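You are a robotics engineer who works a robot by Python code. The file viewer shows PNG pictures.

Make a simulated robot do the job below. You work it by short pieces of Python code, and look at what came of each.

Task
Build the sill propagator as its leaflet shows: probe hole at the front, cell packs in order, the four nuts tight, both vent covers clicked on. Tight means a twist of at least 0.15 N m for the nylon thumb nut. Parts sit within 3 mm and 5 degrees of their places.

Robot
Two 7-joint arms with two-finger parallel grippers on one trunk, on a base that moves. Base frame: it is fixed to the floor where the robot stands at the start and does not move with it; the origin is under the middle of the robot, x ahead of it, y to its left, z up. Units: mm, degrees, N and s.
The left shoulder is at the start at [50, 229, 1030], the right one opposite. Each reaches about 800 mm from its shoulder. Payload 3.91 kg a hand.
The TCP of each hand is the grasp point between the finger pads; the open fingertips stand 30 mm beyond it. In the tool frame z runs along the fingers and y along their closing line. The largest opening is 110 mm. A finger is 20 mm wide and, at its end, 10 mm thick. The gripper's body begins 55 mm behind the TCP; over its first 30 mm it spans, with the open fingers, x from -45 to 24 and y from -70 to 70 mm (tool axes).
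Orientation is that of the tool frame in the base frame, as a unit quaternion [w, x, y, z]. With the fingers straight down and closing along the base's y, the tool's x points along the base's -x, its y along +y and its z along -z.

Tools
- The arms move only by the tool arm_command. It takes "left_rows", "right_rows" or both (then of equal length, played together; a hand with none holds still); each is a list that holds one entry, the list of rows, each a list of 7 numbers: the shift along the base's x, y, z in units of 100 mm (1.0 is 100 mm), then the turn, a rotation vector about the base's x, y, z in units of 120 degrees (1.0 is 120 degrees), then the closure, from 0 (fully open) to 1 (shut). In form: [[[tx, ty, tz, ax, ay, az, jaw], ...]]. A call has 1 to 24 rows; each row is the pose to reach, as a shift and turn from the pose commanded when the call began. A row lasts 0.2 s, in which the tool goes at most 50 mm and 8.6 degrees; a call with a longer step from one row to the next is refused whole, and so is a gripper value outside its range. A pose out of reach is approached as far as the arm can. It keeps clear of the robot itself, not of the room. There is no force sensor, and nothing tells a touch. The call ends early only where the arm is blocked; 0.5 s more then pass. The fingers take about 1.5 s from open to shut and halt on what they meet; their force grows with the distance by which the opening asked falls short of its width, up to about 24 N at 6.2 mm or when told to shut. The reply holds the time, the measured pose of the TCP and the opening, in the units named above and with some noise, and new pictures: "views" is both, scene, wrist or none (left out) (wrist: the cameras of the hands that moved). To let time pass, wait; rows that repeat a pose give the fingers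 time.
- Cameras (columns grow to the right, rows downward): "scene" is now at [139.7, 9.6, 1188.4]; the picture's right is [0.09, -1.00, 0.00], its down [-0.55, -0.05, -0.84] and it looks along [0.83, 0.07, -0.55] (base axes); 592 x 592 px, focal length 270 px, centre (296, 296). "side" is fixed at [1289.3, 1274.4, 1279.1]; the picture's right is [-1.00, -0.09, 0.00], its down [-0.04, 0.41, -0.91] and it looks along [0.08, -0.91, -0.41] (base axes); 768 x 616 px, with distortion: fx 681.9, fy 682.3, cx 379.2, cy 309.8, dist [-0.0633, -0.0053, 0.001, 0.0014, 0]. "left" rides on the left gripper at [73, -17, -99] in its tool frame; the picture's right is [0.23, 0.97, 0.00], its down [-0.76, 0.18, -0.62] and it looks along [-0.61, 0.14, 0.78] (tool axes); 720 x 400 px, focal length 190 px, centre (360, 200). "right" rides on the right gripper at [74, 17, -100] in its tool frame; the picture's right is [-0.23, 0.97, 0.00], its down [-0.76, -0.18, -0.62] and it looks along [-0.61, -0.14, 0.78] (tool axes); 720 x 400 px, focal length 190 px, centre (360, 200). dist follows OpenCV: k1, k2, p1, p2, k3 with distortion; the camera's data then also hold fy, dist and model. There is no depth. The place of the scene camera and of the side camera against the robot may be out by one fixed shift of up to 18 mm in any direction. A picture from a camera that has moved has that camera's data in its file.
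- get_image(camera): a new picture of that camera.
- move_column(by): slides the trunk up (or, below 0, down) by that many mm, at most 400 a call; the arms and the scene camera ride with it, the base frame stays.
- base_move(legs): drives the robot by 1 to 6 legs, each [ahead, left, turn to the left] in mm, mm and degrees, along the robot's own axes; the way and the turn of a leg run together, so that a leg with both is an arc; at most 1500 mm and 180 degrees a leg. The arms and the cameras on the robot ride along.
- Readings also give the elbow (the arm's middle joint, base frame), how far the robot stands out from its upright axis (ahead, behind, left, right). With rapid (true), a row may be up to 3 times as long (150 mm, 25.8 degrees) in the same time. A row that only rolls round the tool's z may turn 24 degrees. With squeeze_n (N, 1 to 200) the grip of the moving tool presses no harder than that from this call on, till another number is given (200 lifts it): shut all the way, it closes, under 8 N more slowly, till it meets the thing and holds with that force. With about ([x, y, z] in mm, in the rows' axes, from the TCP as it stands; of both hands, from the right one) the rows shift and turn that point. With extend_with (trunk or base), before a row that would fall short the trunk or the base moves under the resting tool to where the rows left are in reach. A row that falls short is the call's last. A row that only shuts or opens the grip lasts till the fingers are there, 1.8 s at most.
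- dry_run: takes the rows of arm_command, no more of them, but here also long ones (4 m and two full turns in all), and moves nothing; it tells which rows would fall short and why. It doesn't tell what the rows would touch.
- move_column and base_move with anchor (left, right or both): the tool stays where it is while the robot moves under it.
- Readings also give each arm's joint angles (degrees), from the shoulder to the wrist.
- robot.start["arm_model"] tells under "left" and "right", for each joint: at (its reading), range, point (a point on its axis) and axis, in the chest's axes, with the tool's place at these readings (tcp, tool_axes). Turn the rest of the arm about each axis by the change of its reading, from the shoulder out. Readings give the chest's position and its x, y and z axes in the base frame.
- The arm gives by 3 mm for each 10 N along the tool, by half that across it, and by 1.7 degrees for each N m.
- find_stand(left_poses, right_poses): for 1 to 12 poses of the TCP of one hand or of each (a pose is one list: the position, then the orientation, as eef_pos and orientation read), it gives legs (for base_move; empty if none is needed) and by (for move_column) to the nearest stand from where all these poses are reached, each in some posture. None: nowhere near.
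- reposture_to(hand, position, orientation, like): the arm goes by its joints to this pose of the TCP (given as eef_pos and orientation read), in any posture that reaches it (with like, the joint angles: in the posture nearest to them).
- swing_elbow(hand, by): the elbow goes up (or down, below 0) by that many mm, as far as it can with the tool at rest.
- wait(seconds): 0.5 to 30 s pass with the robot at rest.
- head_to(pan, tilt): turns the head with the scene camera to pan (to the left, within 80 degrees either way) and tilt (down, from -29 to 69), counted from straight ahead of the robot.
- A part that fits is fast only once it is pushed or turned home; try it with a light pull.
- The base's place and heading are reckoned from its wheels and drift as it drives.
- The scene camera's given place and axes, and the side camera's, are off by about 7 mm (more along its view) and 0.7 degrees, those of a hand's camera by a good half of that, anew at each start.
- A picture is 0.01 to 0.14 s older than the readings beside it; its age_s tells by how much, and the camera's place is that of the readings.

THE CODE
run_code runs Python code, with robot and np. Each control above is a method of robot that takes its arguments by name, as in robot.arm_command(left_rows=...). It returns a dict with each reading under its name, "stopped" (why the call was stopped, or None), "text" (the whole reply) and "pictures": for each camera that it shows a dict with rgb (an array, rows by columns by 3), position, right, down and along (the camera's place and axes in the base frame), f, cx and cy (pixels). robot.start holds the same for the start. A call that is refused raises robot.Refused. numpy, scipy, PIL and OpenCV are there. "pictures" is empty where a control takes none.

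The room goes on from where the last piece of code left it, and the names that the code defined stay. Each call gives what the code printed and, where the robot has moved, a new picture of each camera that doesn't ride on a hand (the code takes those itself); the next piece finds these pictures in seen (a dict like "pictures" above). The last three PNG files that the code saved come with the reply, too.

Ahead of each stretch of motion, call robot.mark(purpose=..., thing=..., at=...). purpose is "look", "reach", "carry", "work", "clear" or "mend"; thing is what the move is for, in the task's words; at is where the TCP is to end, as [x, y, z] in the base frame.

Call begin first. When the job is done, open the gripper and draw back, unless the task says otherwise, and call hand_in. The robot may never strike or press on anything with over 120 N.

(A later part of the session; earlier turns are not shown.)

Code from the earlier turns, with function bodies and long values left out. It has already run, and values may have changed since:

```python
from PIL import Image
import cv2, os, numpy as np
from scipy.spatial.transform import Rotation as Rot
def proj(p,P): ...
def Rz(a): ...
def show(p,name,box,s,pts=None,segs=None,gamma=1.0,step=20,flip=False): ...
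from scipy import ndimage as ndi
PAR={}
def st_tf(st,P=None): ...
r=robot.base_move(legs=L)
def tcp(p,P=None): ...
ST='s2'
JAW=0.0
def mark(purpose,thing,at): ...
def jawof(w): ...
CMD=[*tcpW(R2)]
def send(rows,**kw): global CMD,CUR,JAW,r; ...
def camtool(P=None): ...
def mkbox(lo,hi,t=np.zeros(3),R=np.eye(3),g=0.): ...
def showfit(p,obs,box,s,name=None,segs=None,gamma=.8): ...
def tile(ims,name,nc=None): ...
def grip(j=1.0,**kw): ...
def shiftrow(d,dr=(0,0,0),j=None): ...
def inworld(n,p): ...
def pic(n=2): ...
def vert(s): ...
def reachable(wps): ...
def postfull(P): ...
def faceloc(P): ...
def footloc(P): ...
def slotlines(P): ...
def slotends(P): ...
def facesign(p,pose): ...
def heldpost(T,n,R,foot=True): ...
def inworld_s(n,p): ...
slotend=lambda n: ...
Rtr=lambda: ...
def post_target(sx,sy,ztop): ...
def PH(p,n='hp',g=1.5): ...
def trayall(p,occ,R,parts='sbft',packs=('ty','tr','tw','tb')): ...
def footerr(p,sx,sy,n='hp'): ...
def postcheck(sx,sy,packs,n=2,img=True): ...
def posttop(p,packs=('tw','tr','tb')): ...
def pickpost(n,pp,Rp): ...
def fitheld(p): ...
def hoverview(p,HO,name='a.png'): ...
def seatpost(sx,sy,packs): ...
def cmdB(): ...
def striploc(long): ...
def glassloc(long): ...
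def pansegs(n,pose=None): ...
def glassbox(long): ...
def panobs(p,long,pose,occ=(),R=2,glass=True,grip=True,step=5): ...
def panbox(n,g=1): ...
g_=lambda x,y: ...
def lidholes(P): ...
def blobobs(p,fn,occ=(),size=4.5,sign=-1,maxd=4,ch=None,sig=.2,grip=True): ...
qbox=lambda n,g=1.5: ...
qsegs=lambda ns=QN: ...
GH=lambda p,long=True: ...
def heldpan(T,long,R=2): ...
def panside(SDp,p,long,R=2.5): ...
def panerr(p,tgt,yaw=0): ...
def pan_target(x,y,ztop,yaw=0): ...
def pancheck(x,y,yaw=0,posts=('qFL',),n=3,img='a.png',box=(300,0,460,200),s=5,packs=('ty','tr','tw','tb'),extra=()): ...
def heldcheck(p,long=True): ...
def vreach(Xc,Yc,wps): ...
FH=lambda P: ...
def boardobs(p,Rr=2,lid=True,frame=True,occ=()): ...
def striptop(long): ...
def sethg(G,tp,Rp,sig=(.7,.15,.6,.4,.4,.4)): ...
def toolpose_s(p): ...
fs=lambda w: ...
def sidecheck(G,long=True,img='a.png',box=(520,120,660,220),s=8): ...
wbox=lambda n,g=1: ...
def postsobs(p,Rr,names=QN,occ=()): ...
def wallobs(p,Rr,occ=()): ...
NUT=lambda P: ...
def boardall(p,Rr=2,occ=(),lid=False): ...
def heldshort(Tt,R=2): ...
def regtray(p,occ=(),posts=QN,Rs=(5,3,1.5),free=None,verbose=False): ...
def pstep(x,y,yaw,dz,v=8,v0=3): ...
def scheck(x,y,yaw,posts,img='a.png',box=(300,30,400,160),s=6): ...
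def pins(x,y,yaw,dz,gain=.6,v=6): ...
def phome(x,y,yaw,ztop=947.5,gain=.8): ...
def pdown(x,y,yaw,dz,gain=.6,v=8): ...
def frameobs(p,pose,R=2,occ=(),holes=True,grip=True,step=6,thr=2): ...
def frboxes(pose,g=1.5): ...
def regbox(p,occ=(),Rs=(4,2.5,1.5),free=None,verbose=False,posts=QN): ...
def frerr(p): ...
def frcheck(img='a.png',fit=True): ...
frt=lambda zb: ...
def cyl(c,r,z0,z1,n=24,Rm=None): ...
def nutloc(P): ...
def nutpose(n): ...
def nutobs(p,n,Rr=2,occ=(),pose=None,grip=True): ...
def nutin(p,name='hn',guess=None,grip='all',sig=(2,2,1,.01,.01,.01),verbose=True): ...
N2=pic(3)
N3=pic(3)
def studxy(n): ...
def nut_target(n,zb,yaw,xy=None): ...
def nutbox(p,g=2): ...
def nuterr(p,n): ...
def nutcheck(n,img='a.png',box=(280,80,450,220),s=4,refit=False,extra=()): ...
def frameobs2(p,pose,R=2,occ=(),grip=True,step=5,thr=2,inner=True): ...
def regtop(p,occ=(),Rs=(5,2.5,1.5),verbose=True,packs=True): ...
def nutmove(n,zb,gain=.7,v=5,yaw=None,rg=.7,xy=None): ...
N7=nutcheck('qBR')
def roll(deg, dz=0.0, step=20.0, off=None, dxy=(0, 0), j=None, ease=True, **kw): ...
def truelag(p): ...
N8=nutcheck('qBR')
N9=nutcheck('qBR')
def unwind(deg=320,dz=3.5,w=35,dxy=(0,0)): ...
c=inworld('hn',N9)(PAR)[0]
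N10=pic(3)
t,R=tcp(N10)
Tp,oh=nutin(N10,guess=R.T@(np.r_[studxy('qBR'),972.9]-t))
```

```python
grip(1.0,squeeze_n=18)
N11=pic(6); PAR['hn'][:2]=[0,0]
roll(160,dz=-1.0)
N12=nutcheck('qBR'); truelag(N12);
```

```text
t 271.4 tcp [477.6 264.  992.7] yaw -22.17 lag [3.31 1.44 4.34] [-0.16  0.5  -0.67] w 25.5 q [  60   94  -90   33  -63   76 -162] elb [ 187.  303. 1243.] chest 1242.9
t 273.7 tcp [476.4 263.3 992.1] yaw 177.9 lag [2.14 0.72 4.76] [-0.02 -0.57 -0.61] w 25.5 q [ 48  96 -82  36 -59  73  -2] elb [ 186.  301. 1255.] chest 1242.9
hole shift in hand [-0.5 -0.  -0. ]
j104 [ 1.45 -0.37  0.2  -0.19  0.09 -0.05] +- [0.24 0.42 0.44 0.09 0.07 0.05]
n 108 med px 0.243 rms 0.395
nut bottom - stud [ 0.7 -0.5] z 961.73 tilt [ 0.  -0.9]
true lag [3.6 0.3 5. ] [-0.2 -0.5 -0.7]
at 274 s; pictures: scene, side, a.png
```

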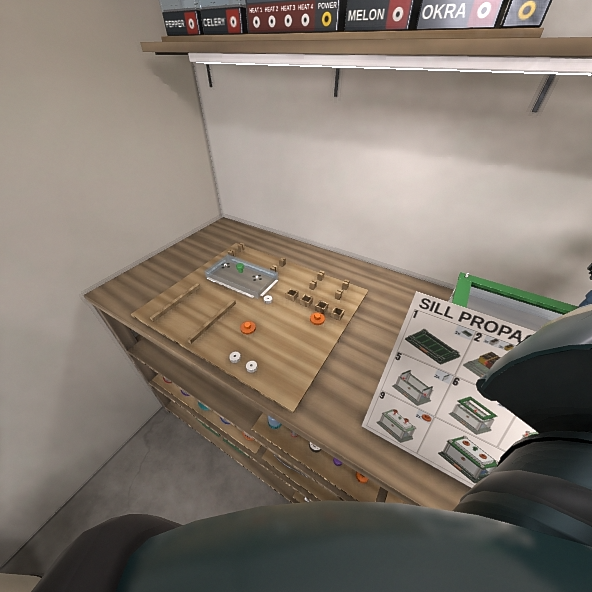

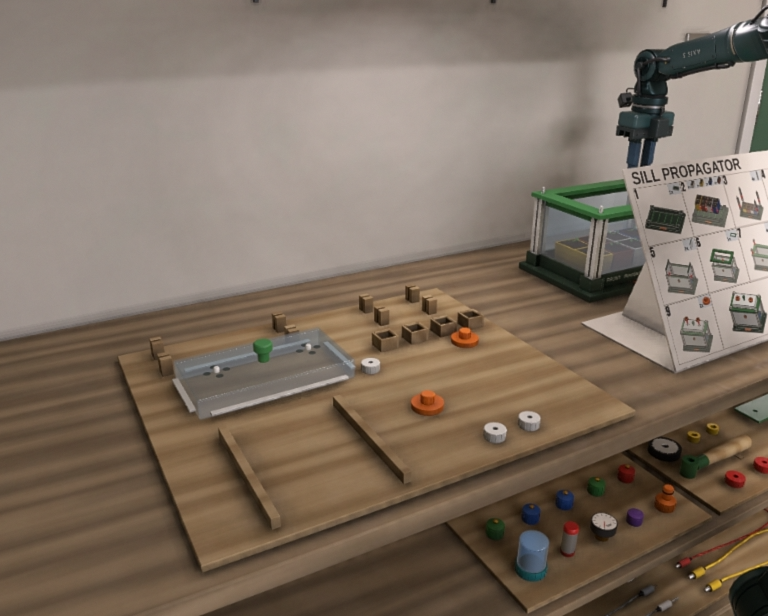

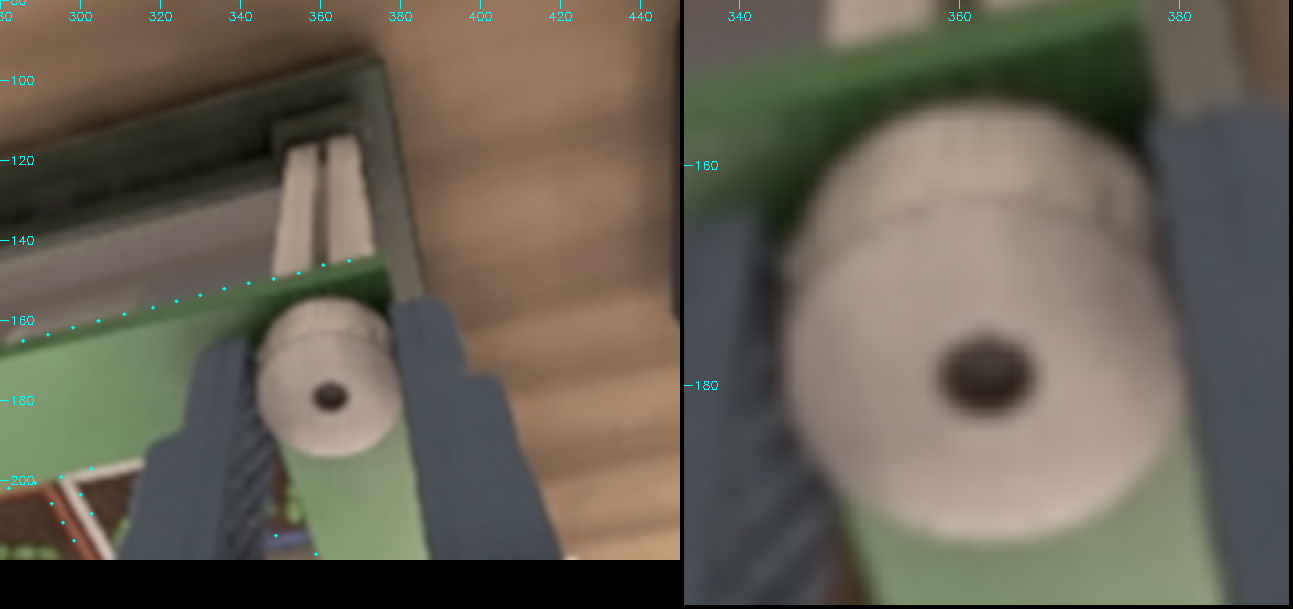

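```python
roll(80,dz=-0.4)
N13=nutcheck('qBR'); truelag(N13);
```

```text
t 275.1 tcp [474.7 264.1 991.8] yaw 97.72 lag [0.48 1.55 4.84] [-0.56 -0.62 -0.79] w 25.5 q [ 41  97 -78  38 -57  72  79] elb [ 186.  299. 1261.] chest 1242.9
hole shift in hand [-0.8  0.2 -0. ]
j105 [ 1.95  0.56  0.18 -0.22  0.05  0.04] +- [0.36 0.19 0.28 0.07 0.09 0.06]
n 86 med px 0.262 rms 0.359
nut bottom - stud [-0.4  1. ] z 961.4 tilt [-0.5 -1. ]
true lag [2.4 2.1 5. ] [-0.8 -0.6 -0.7]
at 275 s; pictures: scene, side, a.png
```

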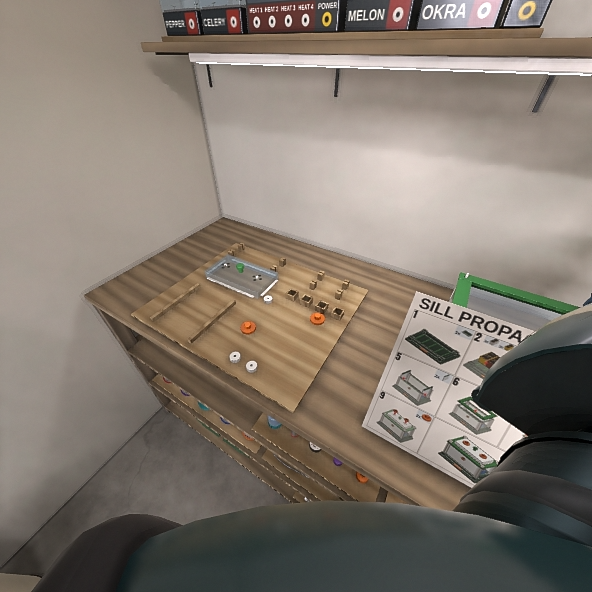

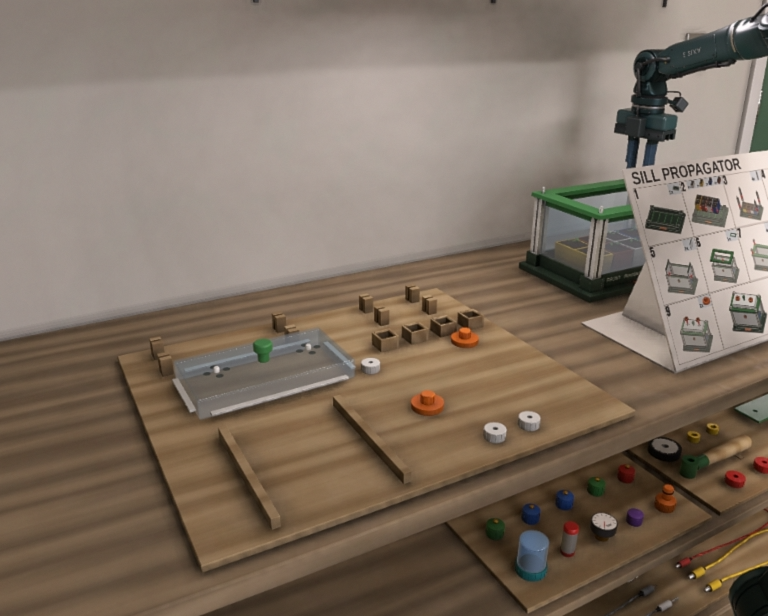

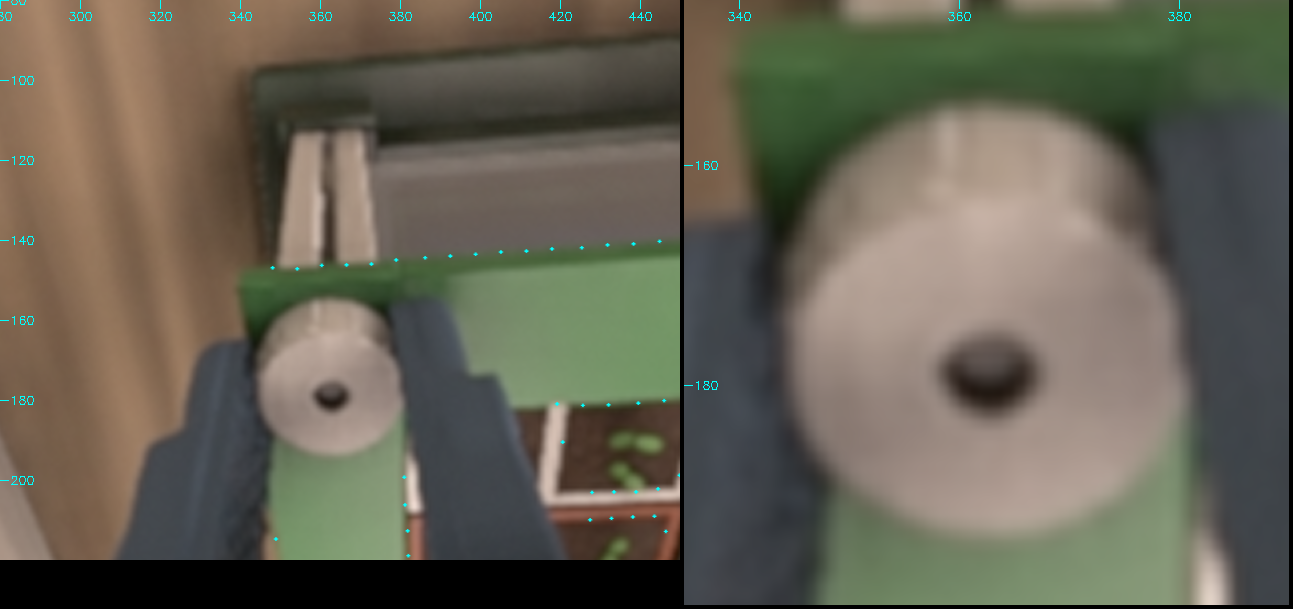

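```python
roll(80,dz=-0.4)
N14=nutcheck('qBR'); truelag(N14);
tile([show(p,None,(335,145,390,200),7,gamma=.8) for p in (N7,N8,N9,N11,N12,N13,N14)],'b.png',4)
```

```text
t 276.5 tcp [478.2 263.3 991.6] yaw 17.66 lag [3.95 0.76 5.03] [-0.45  0.23 -0.84] w 25.5 q [ 36  95 -73  34 -56  74 157] elb [ 189.  307. 1254.] chest 1242.9
hole shift in hand [0.3 0.1 0. ]
j106 [-3.41  0.03 -0.94  0.02 -0.82  0.17] +- [0.23 0.14 0.2  0.05 0.05 0.03]
n 330 med px 0.417 rms 0.628
nut bottom - stud [-2.3 -0.1] z 960.06 tilt [-0.2 -1. ]
true lag [0.5 0.8 4.1] [-0.4 -0.6 -0.7]
at 277 s; pictures: scene, side, a.png, b.png
```

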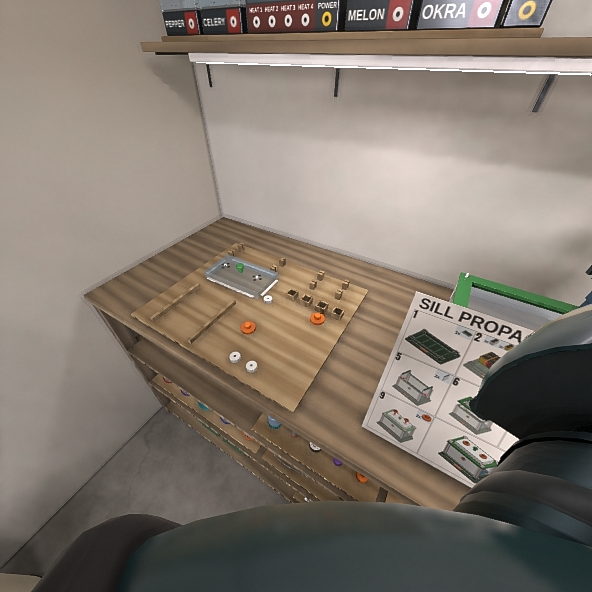

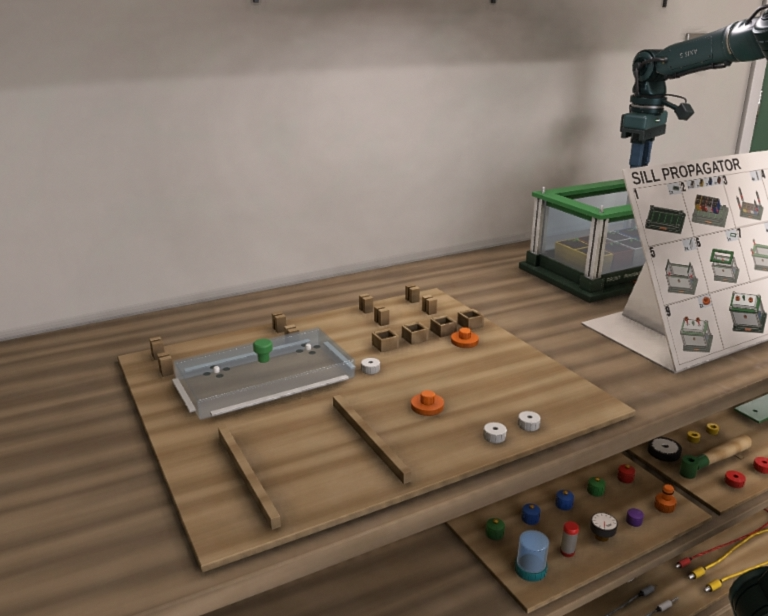

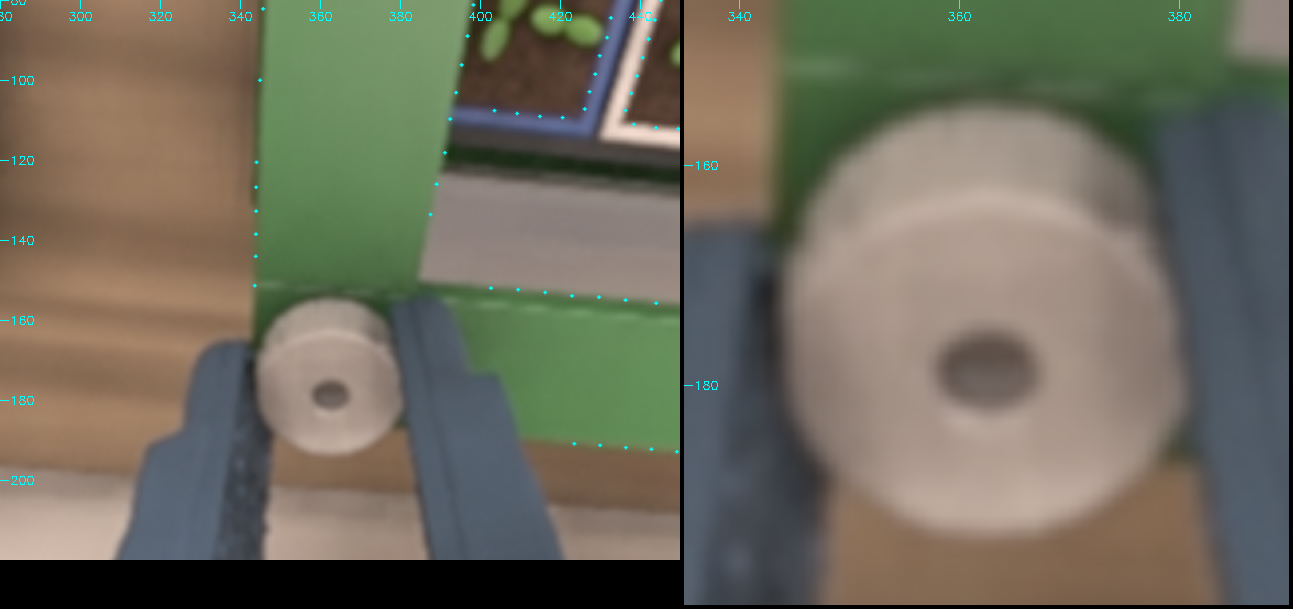

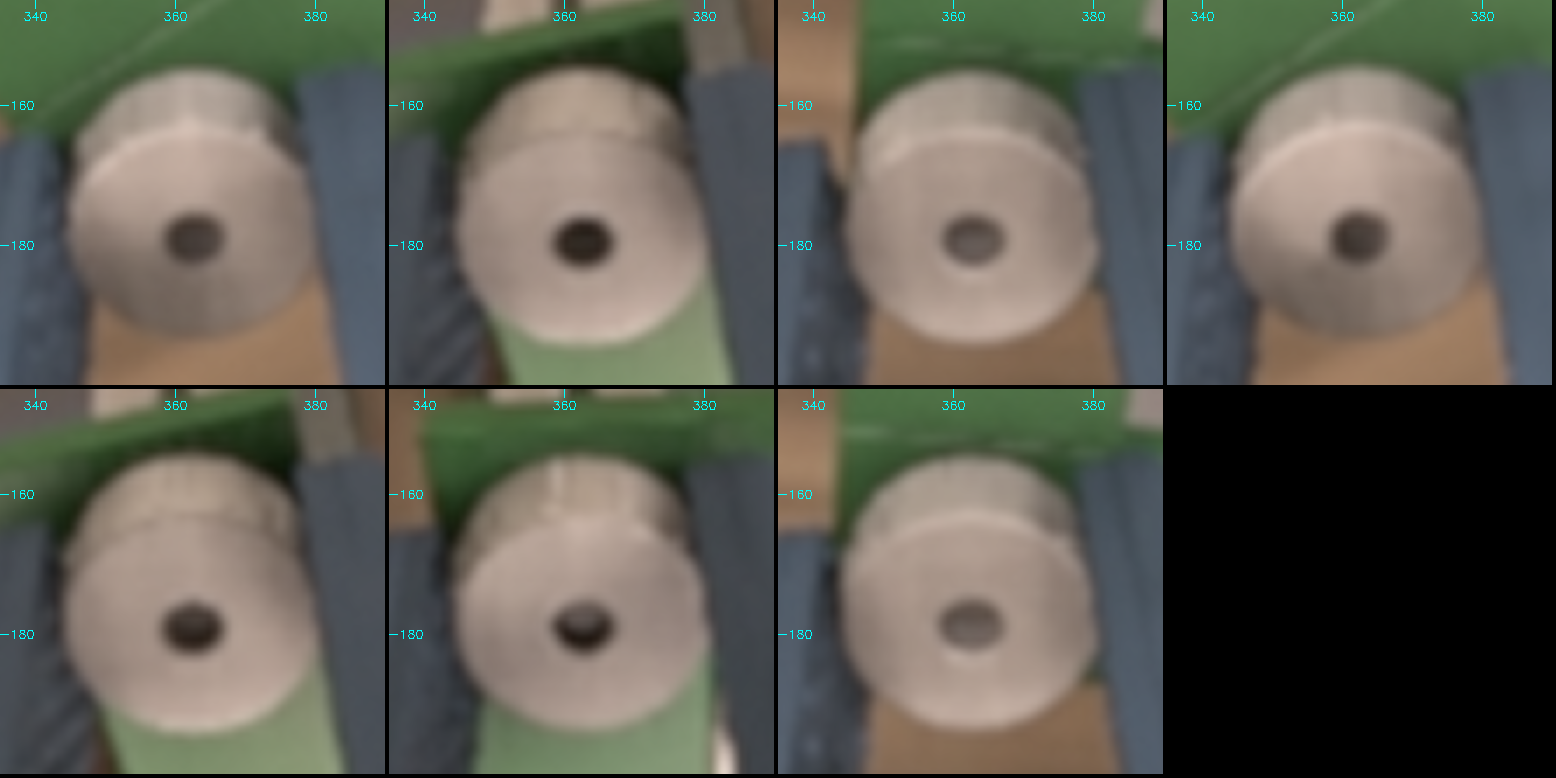

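```python
def band(p,name='hn',a0=-75,a1=75):
    c=camtool(); ang=np.radians(np.arange(a0,a1+.1,1.)); zs=np.linspace(2.5,9.5,15); h=PAR[name][:3]
    X=np.array([[h+[12.8*np.cos(a),12.8*np.sin(a),z] for a in ang] for z in zs]); U=proj(c,X.reshape(-1,3))
    v=ndi.map_coordinates(p['rgbf'].mean(2),[U[:,1],U[:,0]],order=3).reshape(len(zs),-1)
    return np.degrees(ang),v
def bandplot(ps,name='a.png',labels=None):
    W=1200;Hh=130; out=np.full((Hh*len(ps),W,3),255,np.uint8)
    for i,p in enumerate(ps):
        a,v=band(p); s=v.mean(0); s=s-ndi.gaussian_filter1d(s,9,mode='nearest')
        pts=np.c_[(a+75)*8,i*Hh+Hh/2-s*9].astype(np.int32); cv2.polylines(out,[pts],False,(0,0,200),2)
        cv2.putText(out,labels[i] if labels else str(i),(5,i*Hh+15),0,.5,(200,0,0),1)
    for a in range(-70,71,10): cv2.line(out,((a+75)*8,0),((a+75)*8,Hh*len(ps)),(200,200,200),1); cv2.putText(out,str(a),((a+75)*8,Hh*len(ps)-4),0,.4,(0,0,0),1)
    Image.fromarray(out).save(name)
N15=pic(24)
bandplot([N2,N3,N7,N8,N9,N10,N11,N12,N13,N14,N15],labels='N2 N3 N7 N8 N9 N10 N11 N12 N13 N14 N15'.split())
im=show(N15,None,(335,145,390,200),14).astype(np.float32).mean(2); im=np.clip(128+10*(im-ndi.gaussian_filter(im,30)),0,255).astype(np.uint8); Image.fromarray(im).save('b.png')
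```

```text
at 277 s; pictures: a.png, b.png
```

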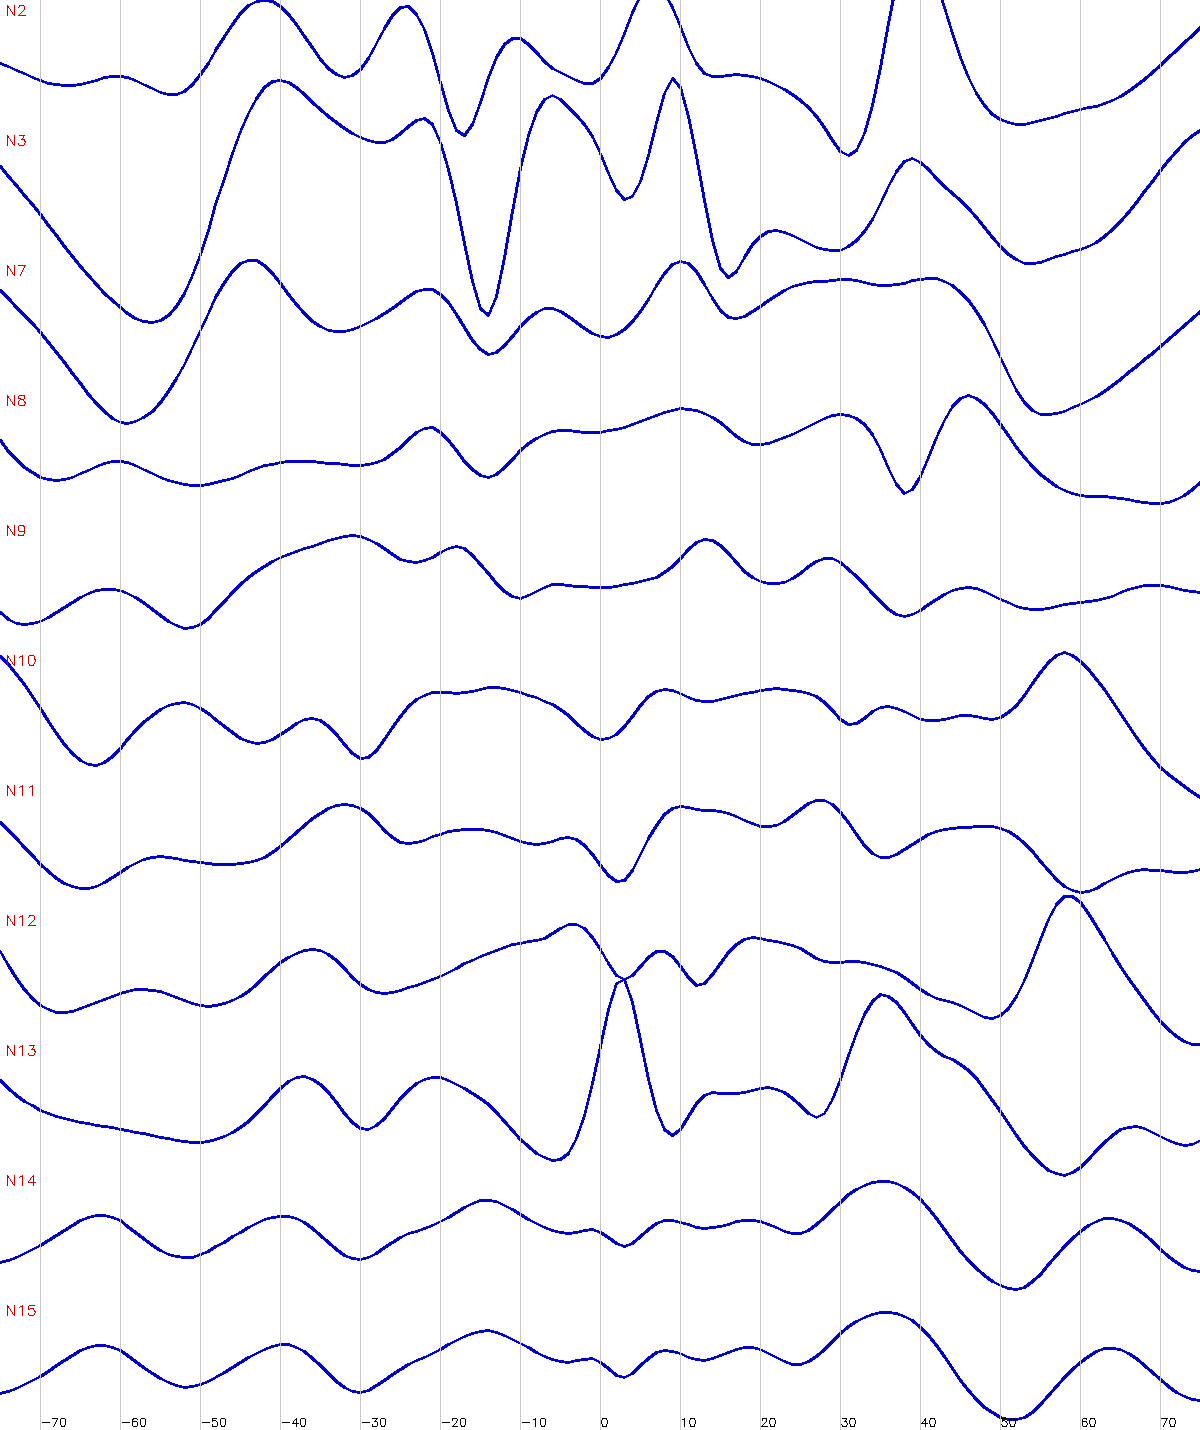

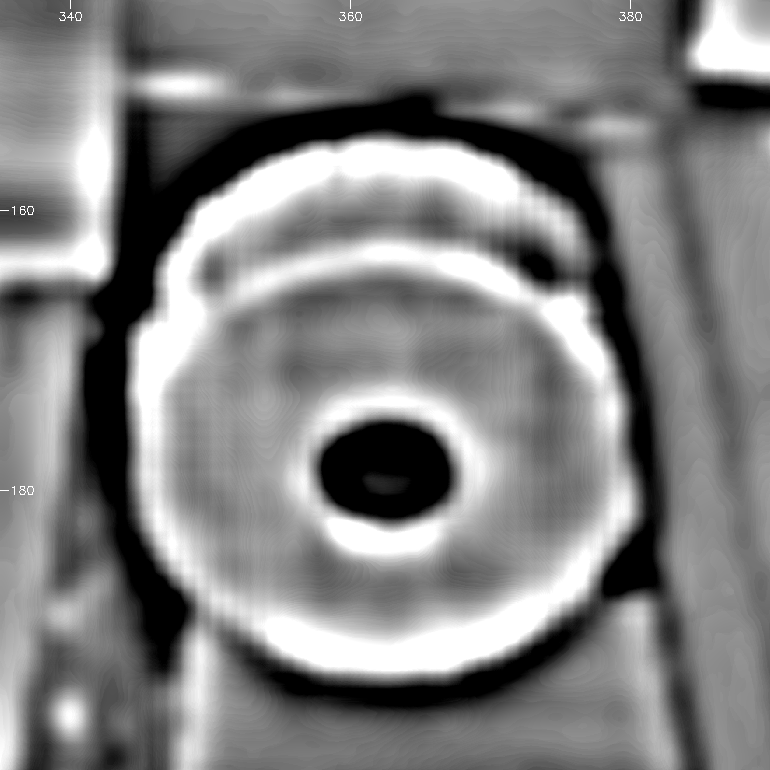

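```python
unwind(280,1.0,dxy=(0.3,0))
N16=pic(6); o=regtop(N16,[mkbox((-15,-15,950),(15,15,976),np.r_[studxy('qBR'),0])]); truelag(N16)
t,R=tcp(N16); Tp,oh=nutin(N16,guess=R.T@(np.r_[studxy('qBR'),972]-t)); nuterr(N16,'qBR')
tile([showfit(N16,o,(200,0,560,220),2.6),show(N16,None,(335,145,390,200),11,gamma=.8)],'a.png')
```

```text
t 280.4 tcp [477.5 263.4 991.4] yaw -62.07 lag [3.01 0.88 3.79] [ 0.18  0.63 -0.57] w 35.1 q [  42   94  -76   33  -58   75 -124] elb [ 188.  308. 1248.] chest 1241.4
j108 [-2.01  2.48  0.32 -0.54 -0.59  0.12] +- [0.14 0.19 0.09 0.05 0.04 0.04]
n 233 med px 0.214 rms 0.389
true lag [1.  3.4 4.1] [-0.3  0.  -0.5]
hn [ 0.56 -0.15 18.27  0.   -0.    0.  ] +- [0.2  0.07 0.34 0.01 0.01 0.01]
n 62 med px 0.242 rms 0.355
nut bottom - stud [-2.2  2.9] z 961.82 tilt [-0.1 -0.4]
at 280 s; pictures: scene, side, a.png
```

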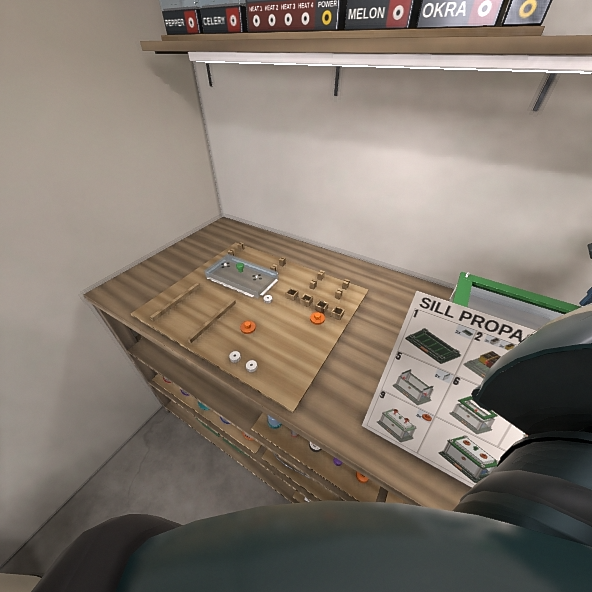

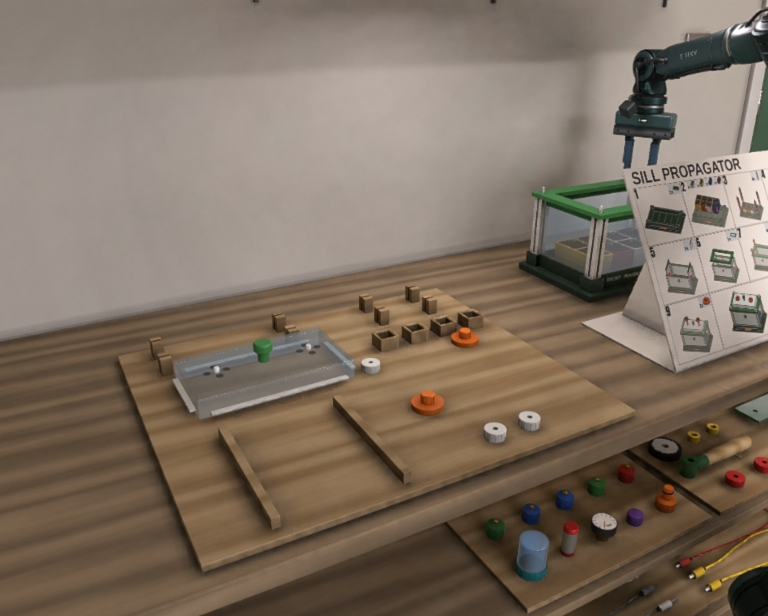

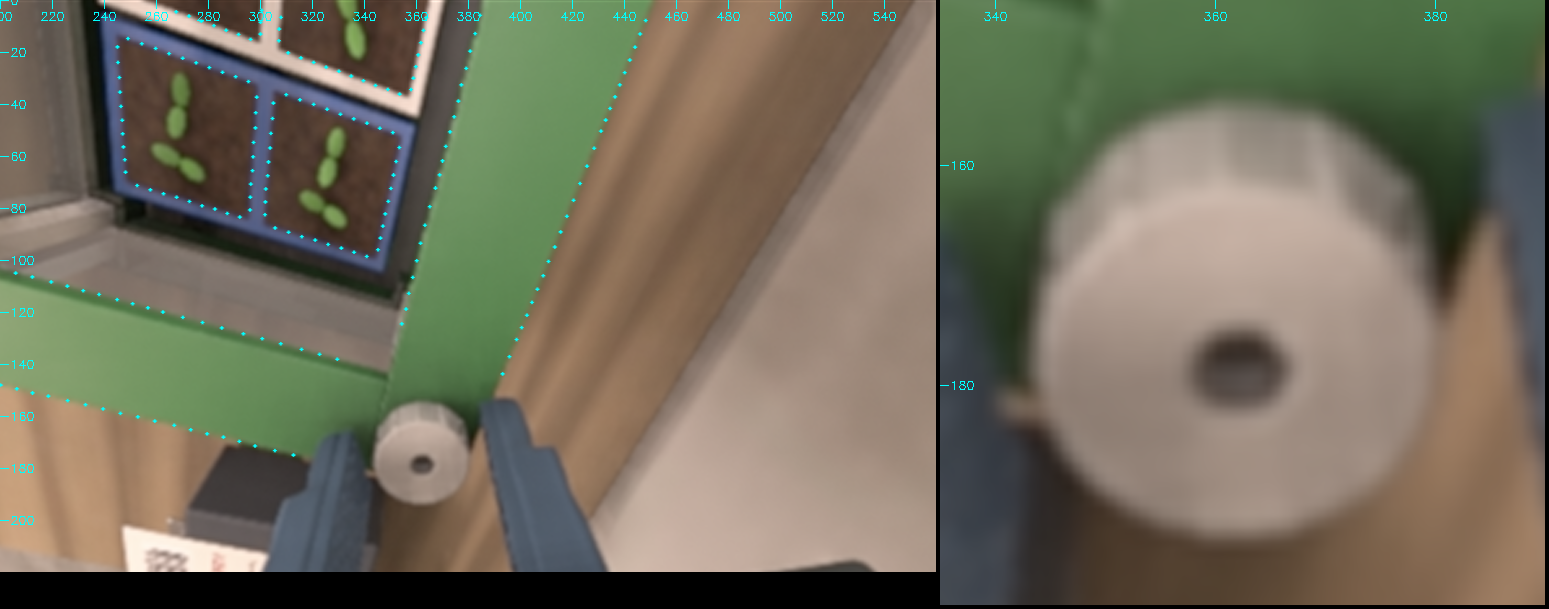

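```python
grip(1.0,squeeze_n=18)
N17=pic(8); PAR['hn'][:2]=[0.3,0]
roll(100,dz=-0.5)
N18=nutcheck('qBR',img=None); truelag(N18); N18b=pic(8)
bandplot([N16,N17,N18b],'a.png')
tile([show(p,None,(335,145,390,200),9,gamma=.8) for p in (N17,N18b)],'b.png',4)
```

```text
t 281.4 tcp [477.9 264.4 991.4] yaw -62.09 lag [3.39 1.85 3.86] [ 0.28  0.63 -0.59] w 24.9 q [  42   94  -76   33  -58   75 -124] elb [ 188.  308. 1248.] chest 1241.4
t 283.0 tcp [477.2 262.7 991.3] yaw -162.16 lag [ 3.11 -0.02  4.25] [ 0.27 -0.36 -0.66] w 24.9 q [ 35  96 -73  35 -54  73 -23] elb [ 185.  304. 1256.] chest 1241.4
hole shift in hand [-0.4 -0.1 -0. ]
j110 [-0.2   0.49  0.57 -0.14 -0.08  0.25] +- [0.18 0.39 0.31 0.08 0.04 0.04]
n 187 med px 0.181 rms 0.333
nut bottom - stud [0.2 0.1] z 962.04 tilt [ 0.4 -0.8]
true lag [2.9 0.5 4.8] [ 0.1 -0.4 -0.4]
at 283 s; pictures: scene, side, a.png, b.png
```

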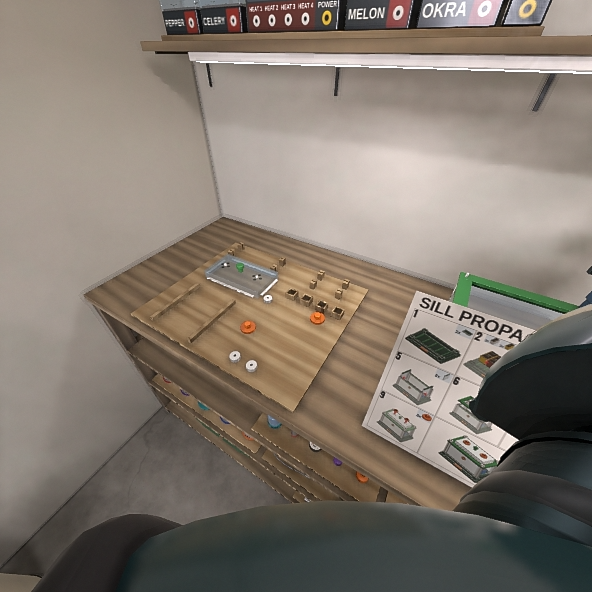

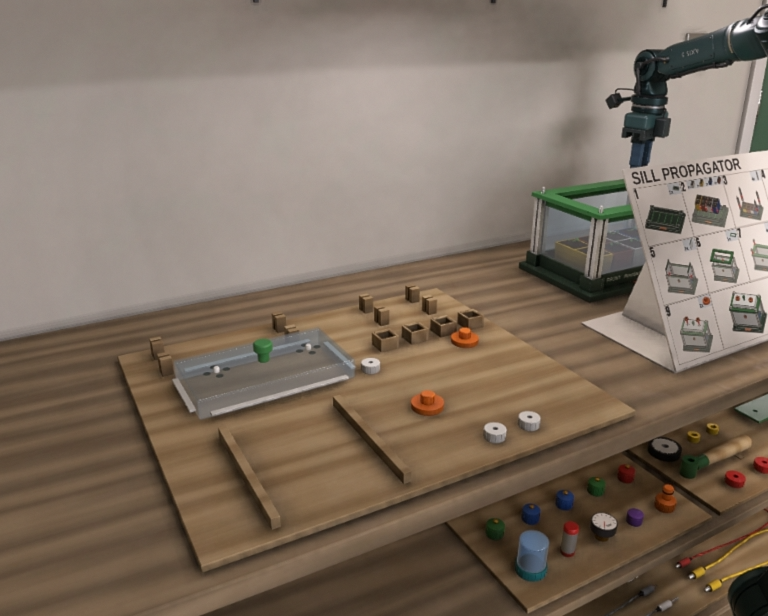

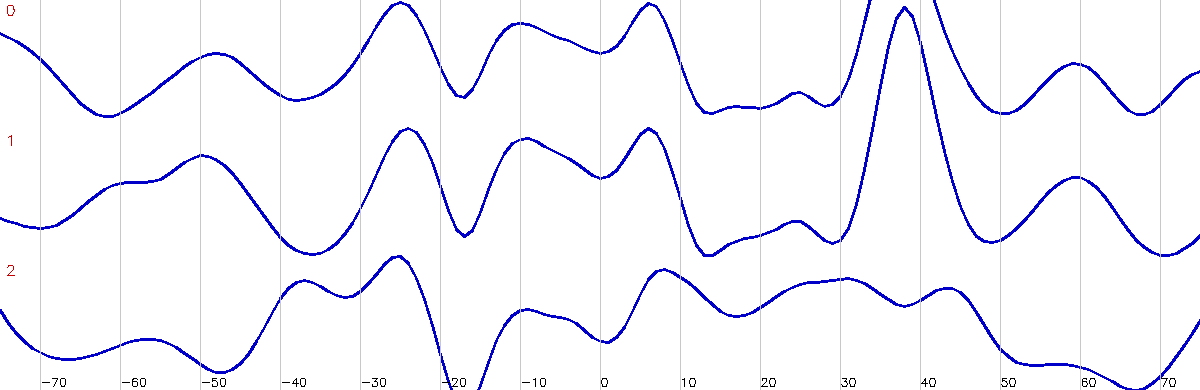

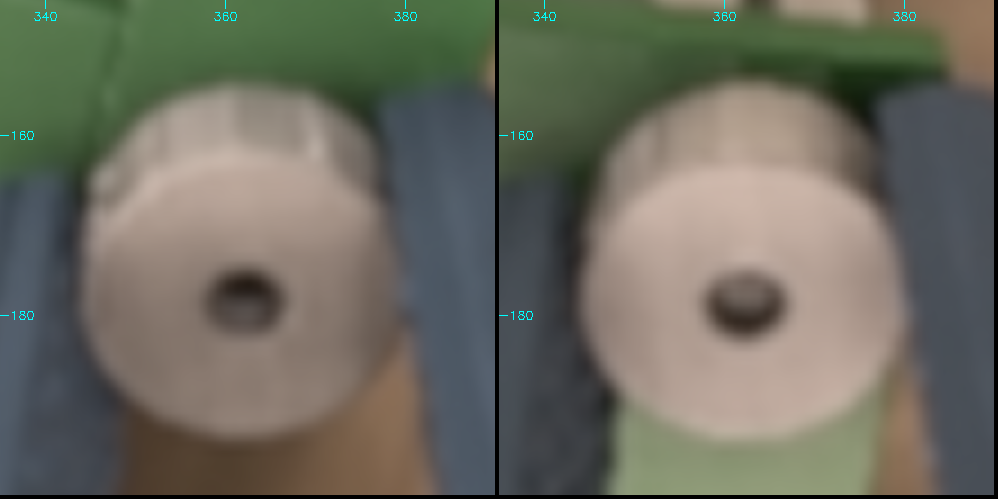

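```python
roll(100,dz=-0.5)
N19=nutcheck('qBR',img=None); truelag(N19); N19b=pic(8)
bandplot([N17,N18b,N19b],'a.png')
tile([show(p,None,(335,140,390,200),9,gamma=.8) for p in (N13,N19b)],'b.png',4)
```

```text
t 284.5 tcp [476.7 265.5 990. ] yaw 97.85 lag [2.37 2.38 3.42] [-0.78 -0.38 -0.66] w 24.9 q [ 26  97 -68  37 -52  71  78] elb [ 188.  307. 1260.] chest 1241.4
hole shift in hand [-0.5  0.2  0. ]
j112 [ 0.11 -0.47  1.91 -0.27 -0.07  0.02] +- [0.36 0.19 0.27 0.07 0.09 0.06]
n 88 med px 0.25 rms 0.365
nut bottom - stud [-0.3  0.9] z 962.06 tilt [-0.8 -0.8]
true lag [2.5 1.9 5.3] [-1.1 -0.5 -0.6]
at 284 s; pictures: scene, side, a.png, b.png
```

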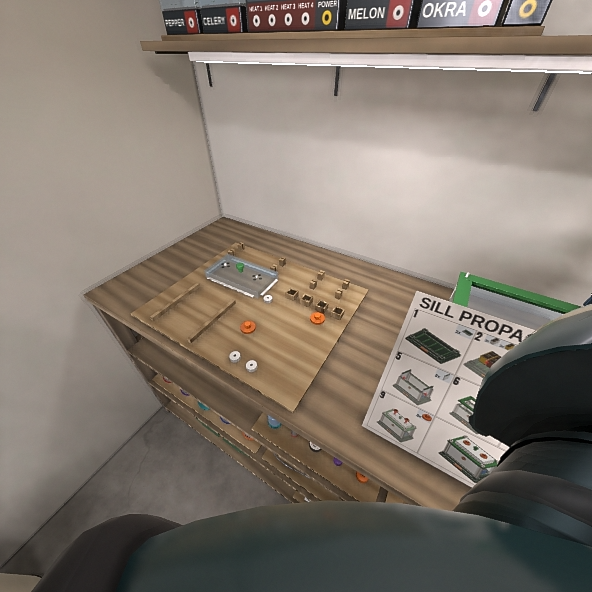

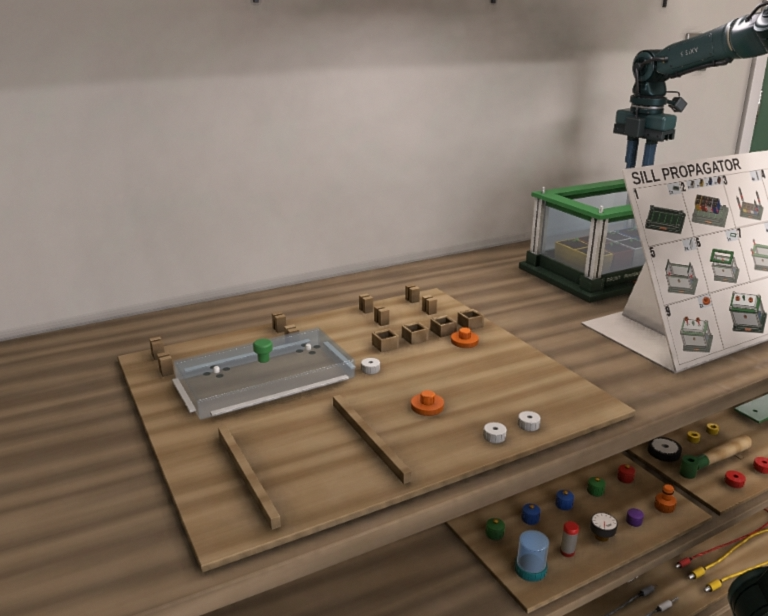

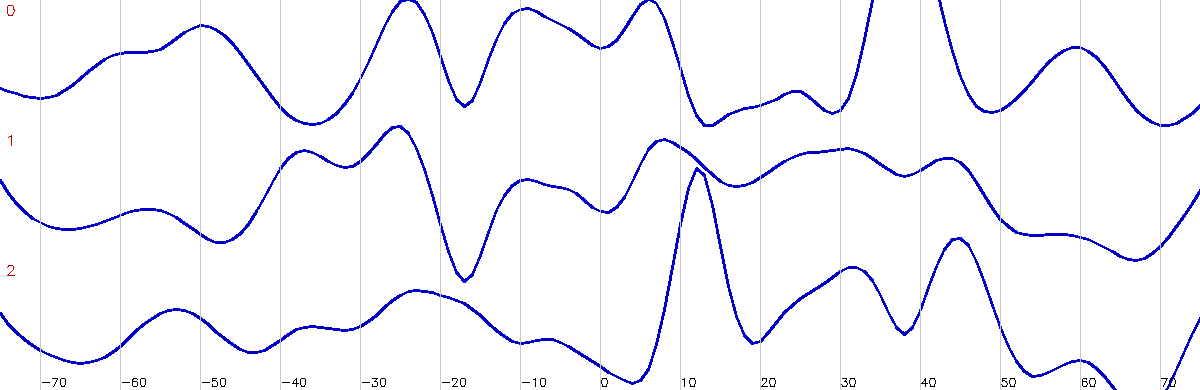

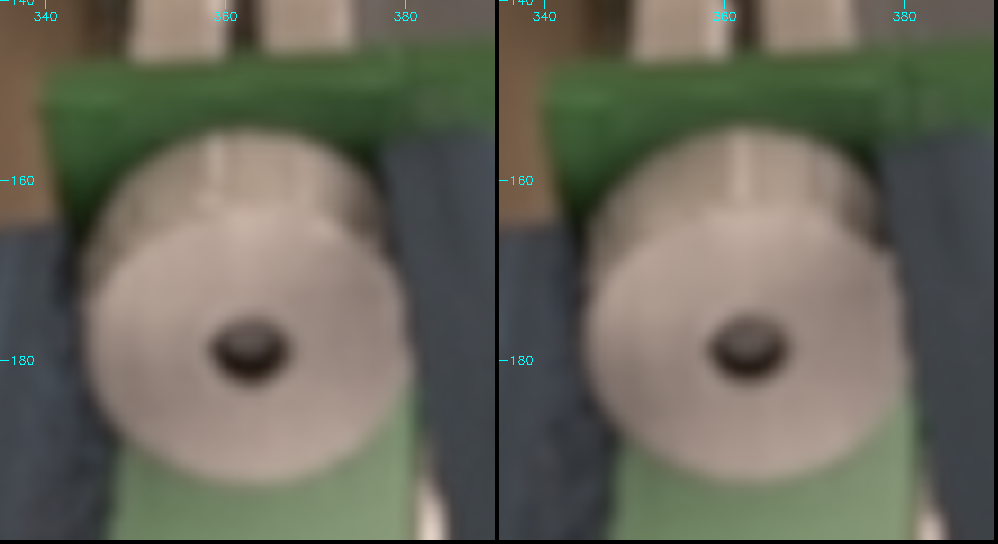

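```python
def prof(p,u0,v0,v1,w=1.0,ch=None):
    vs=np.arange(v0,v1,.25); im=p['rgbf'].mean(2) if ch is None else p['rgbf']@np.array(ch,float)
    return vs,np.mean([ndi.map_coordinates(im,[vs,np.full(len(vs),u0+d)],order=3) for d in (-w,0,w)],0)
out=np.full((900,1240,3),255,np.uint8)
for k,(pair,u0) in enumerate((((N13,N19b),362.7),((N8,N12),362.5),((N9,N15),362.8),((N7,N11),362.5))):
    for p,col in zip(pair,((200,0,0),(0,0,220))):
        vs,g=prof(p,u0,138,200); cv2.polylines(out,[np.c_[(vs-138)*20,k*225+222-g*1.05].astype(np.int32)],False,col,1,cv2.LINE_AA)
for v in range(140,200,5): cv2.line(out,((v-138)*20,0),((v-138)*20,900),(210,210,210),1); cv2.putText(out,str(v),((v-138)*20,12),0,.4,(0,0,0),1)
Image.fromarray(out).save('a.png')
tile([show(p,None,(350,168,376,190),16,gamma=.7) for p in (N7,N11,N8,N12,N13,N19b,N9,N15,N18b)],'b.png',4)
```

```text
at 284 s; pictures: a.png, b.png
```

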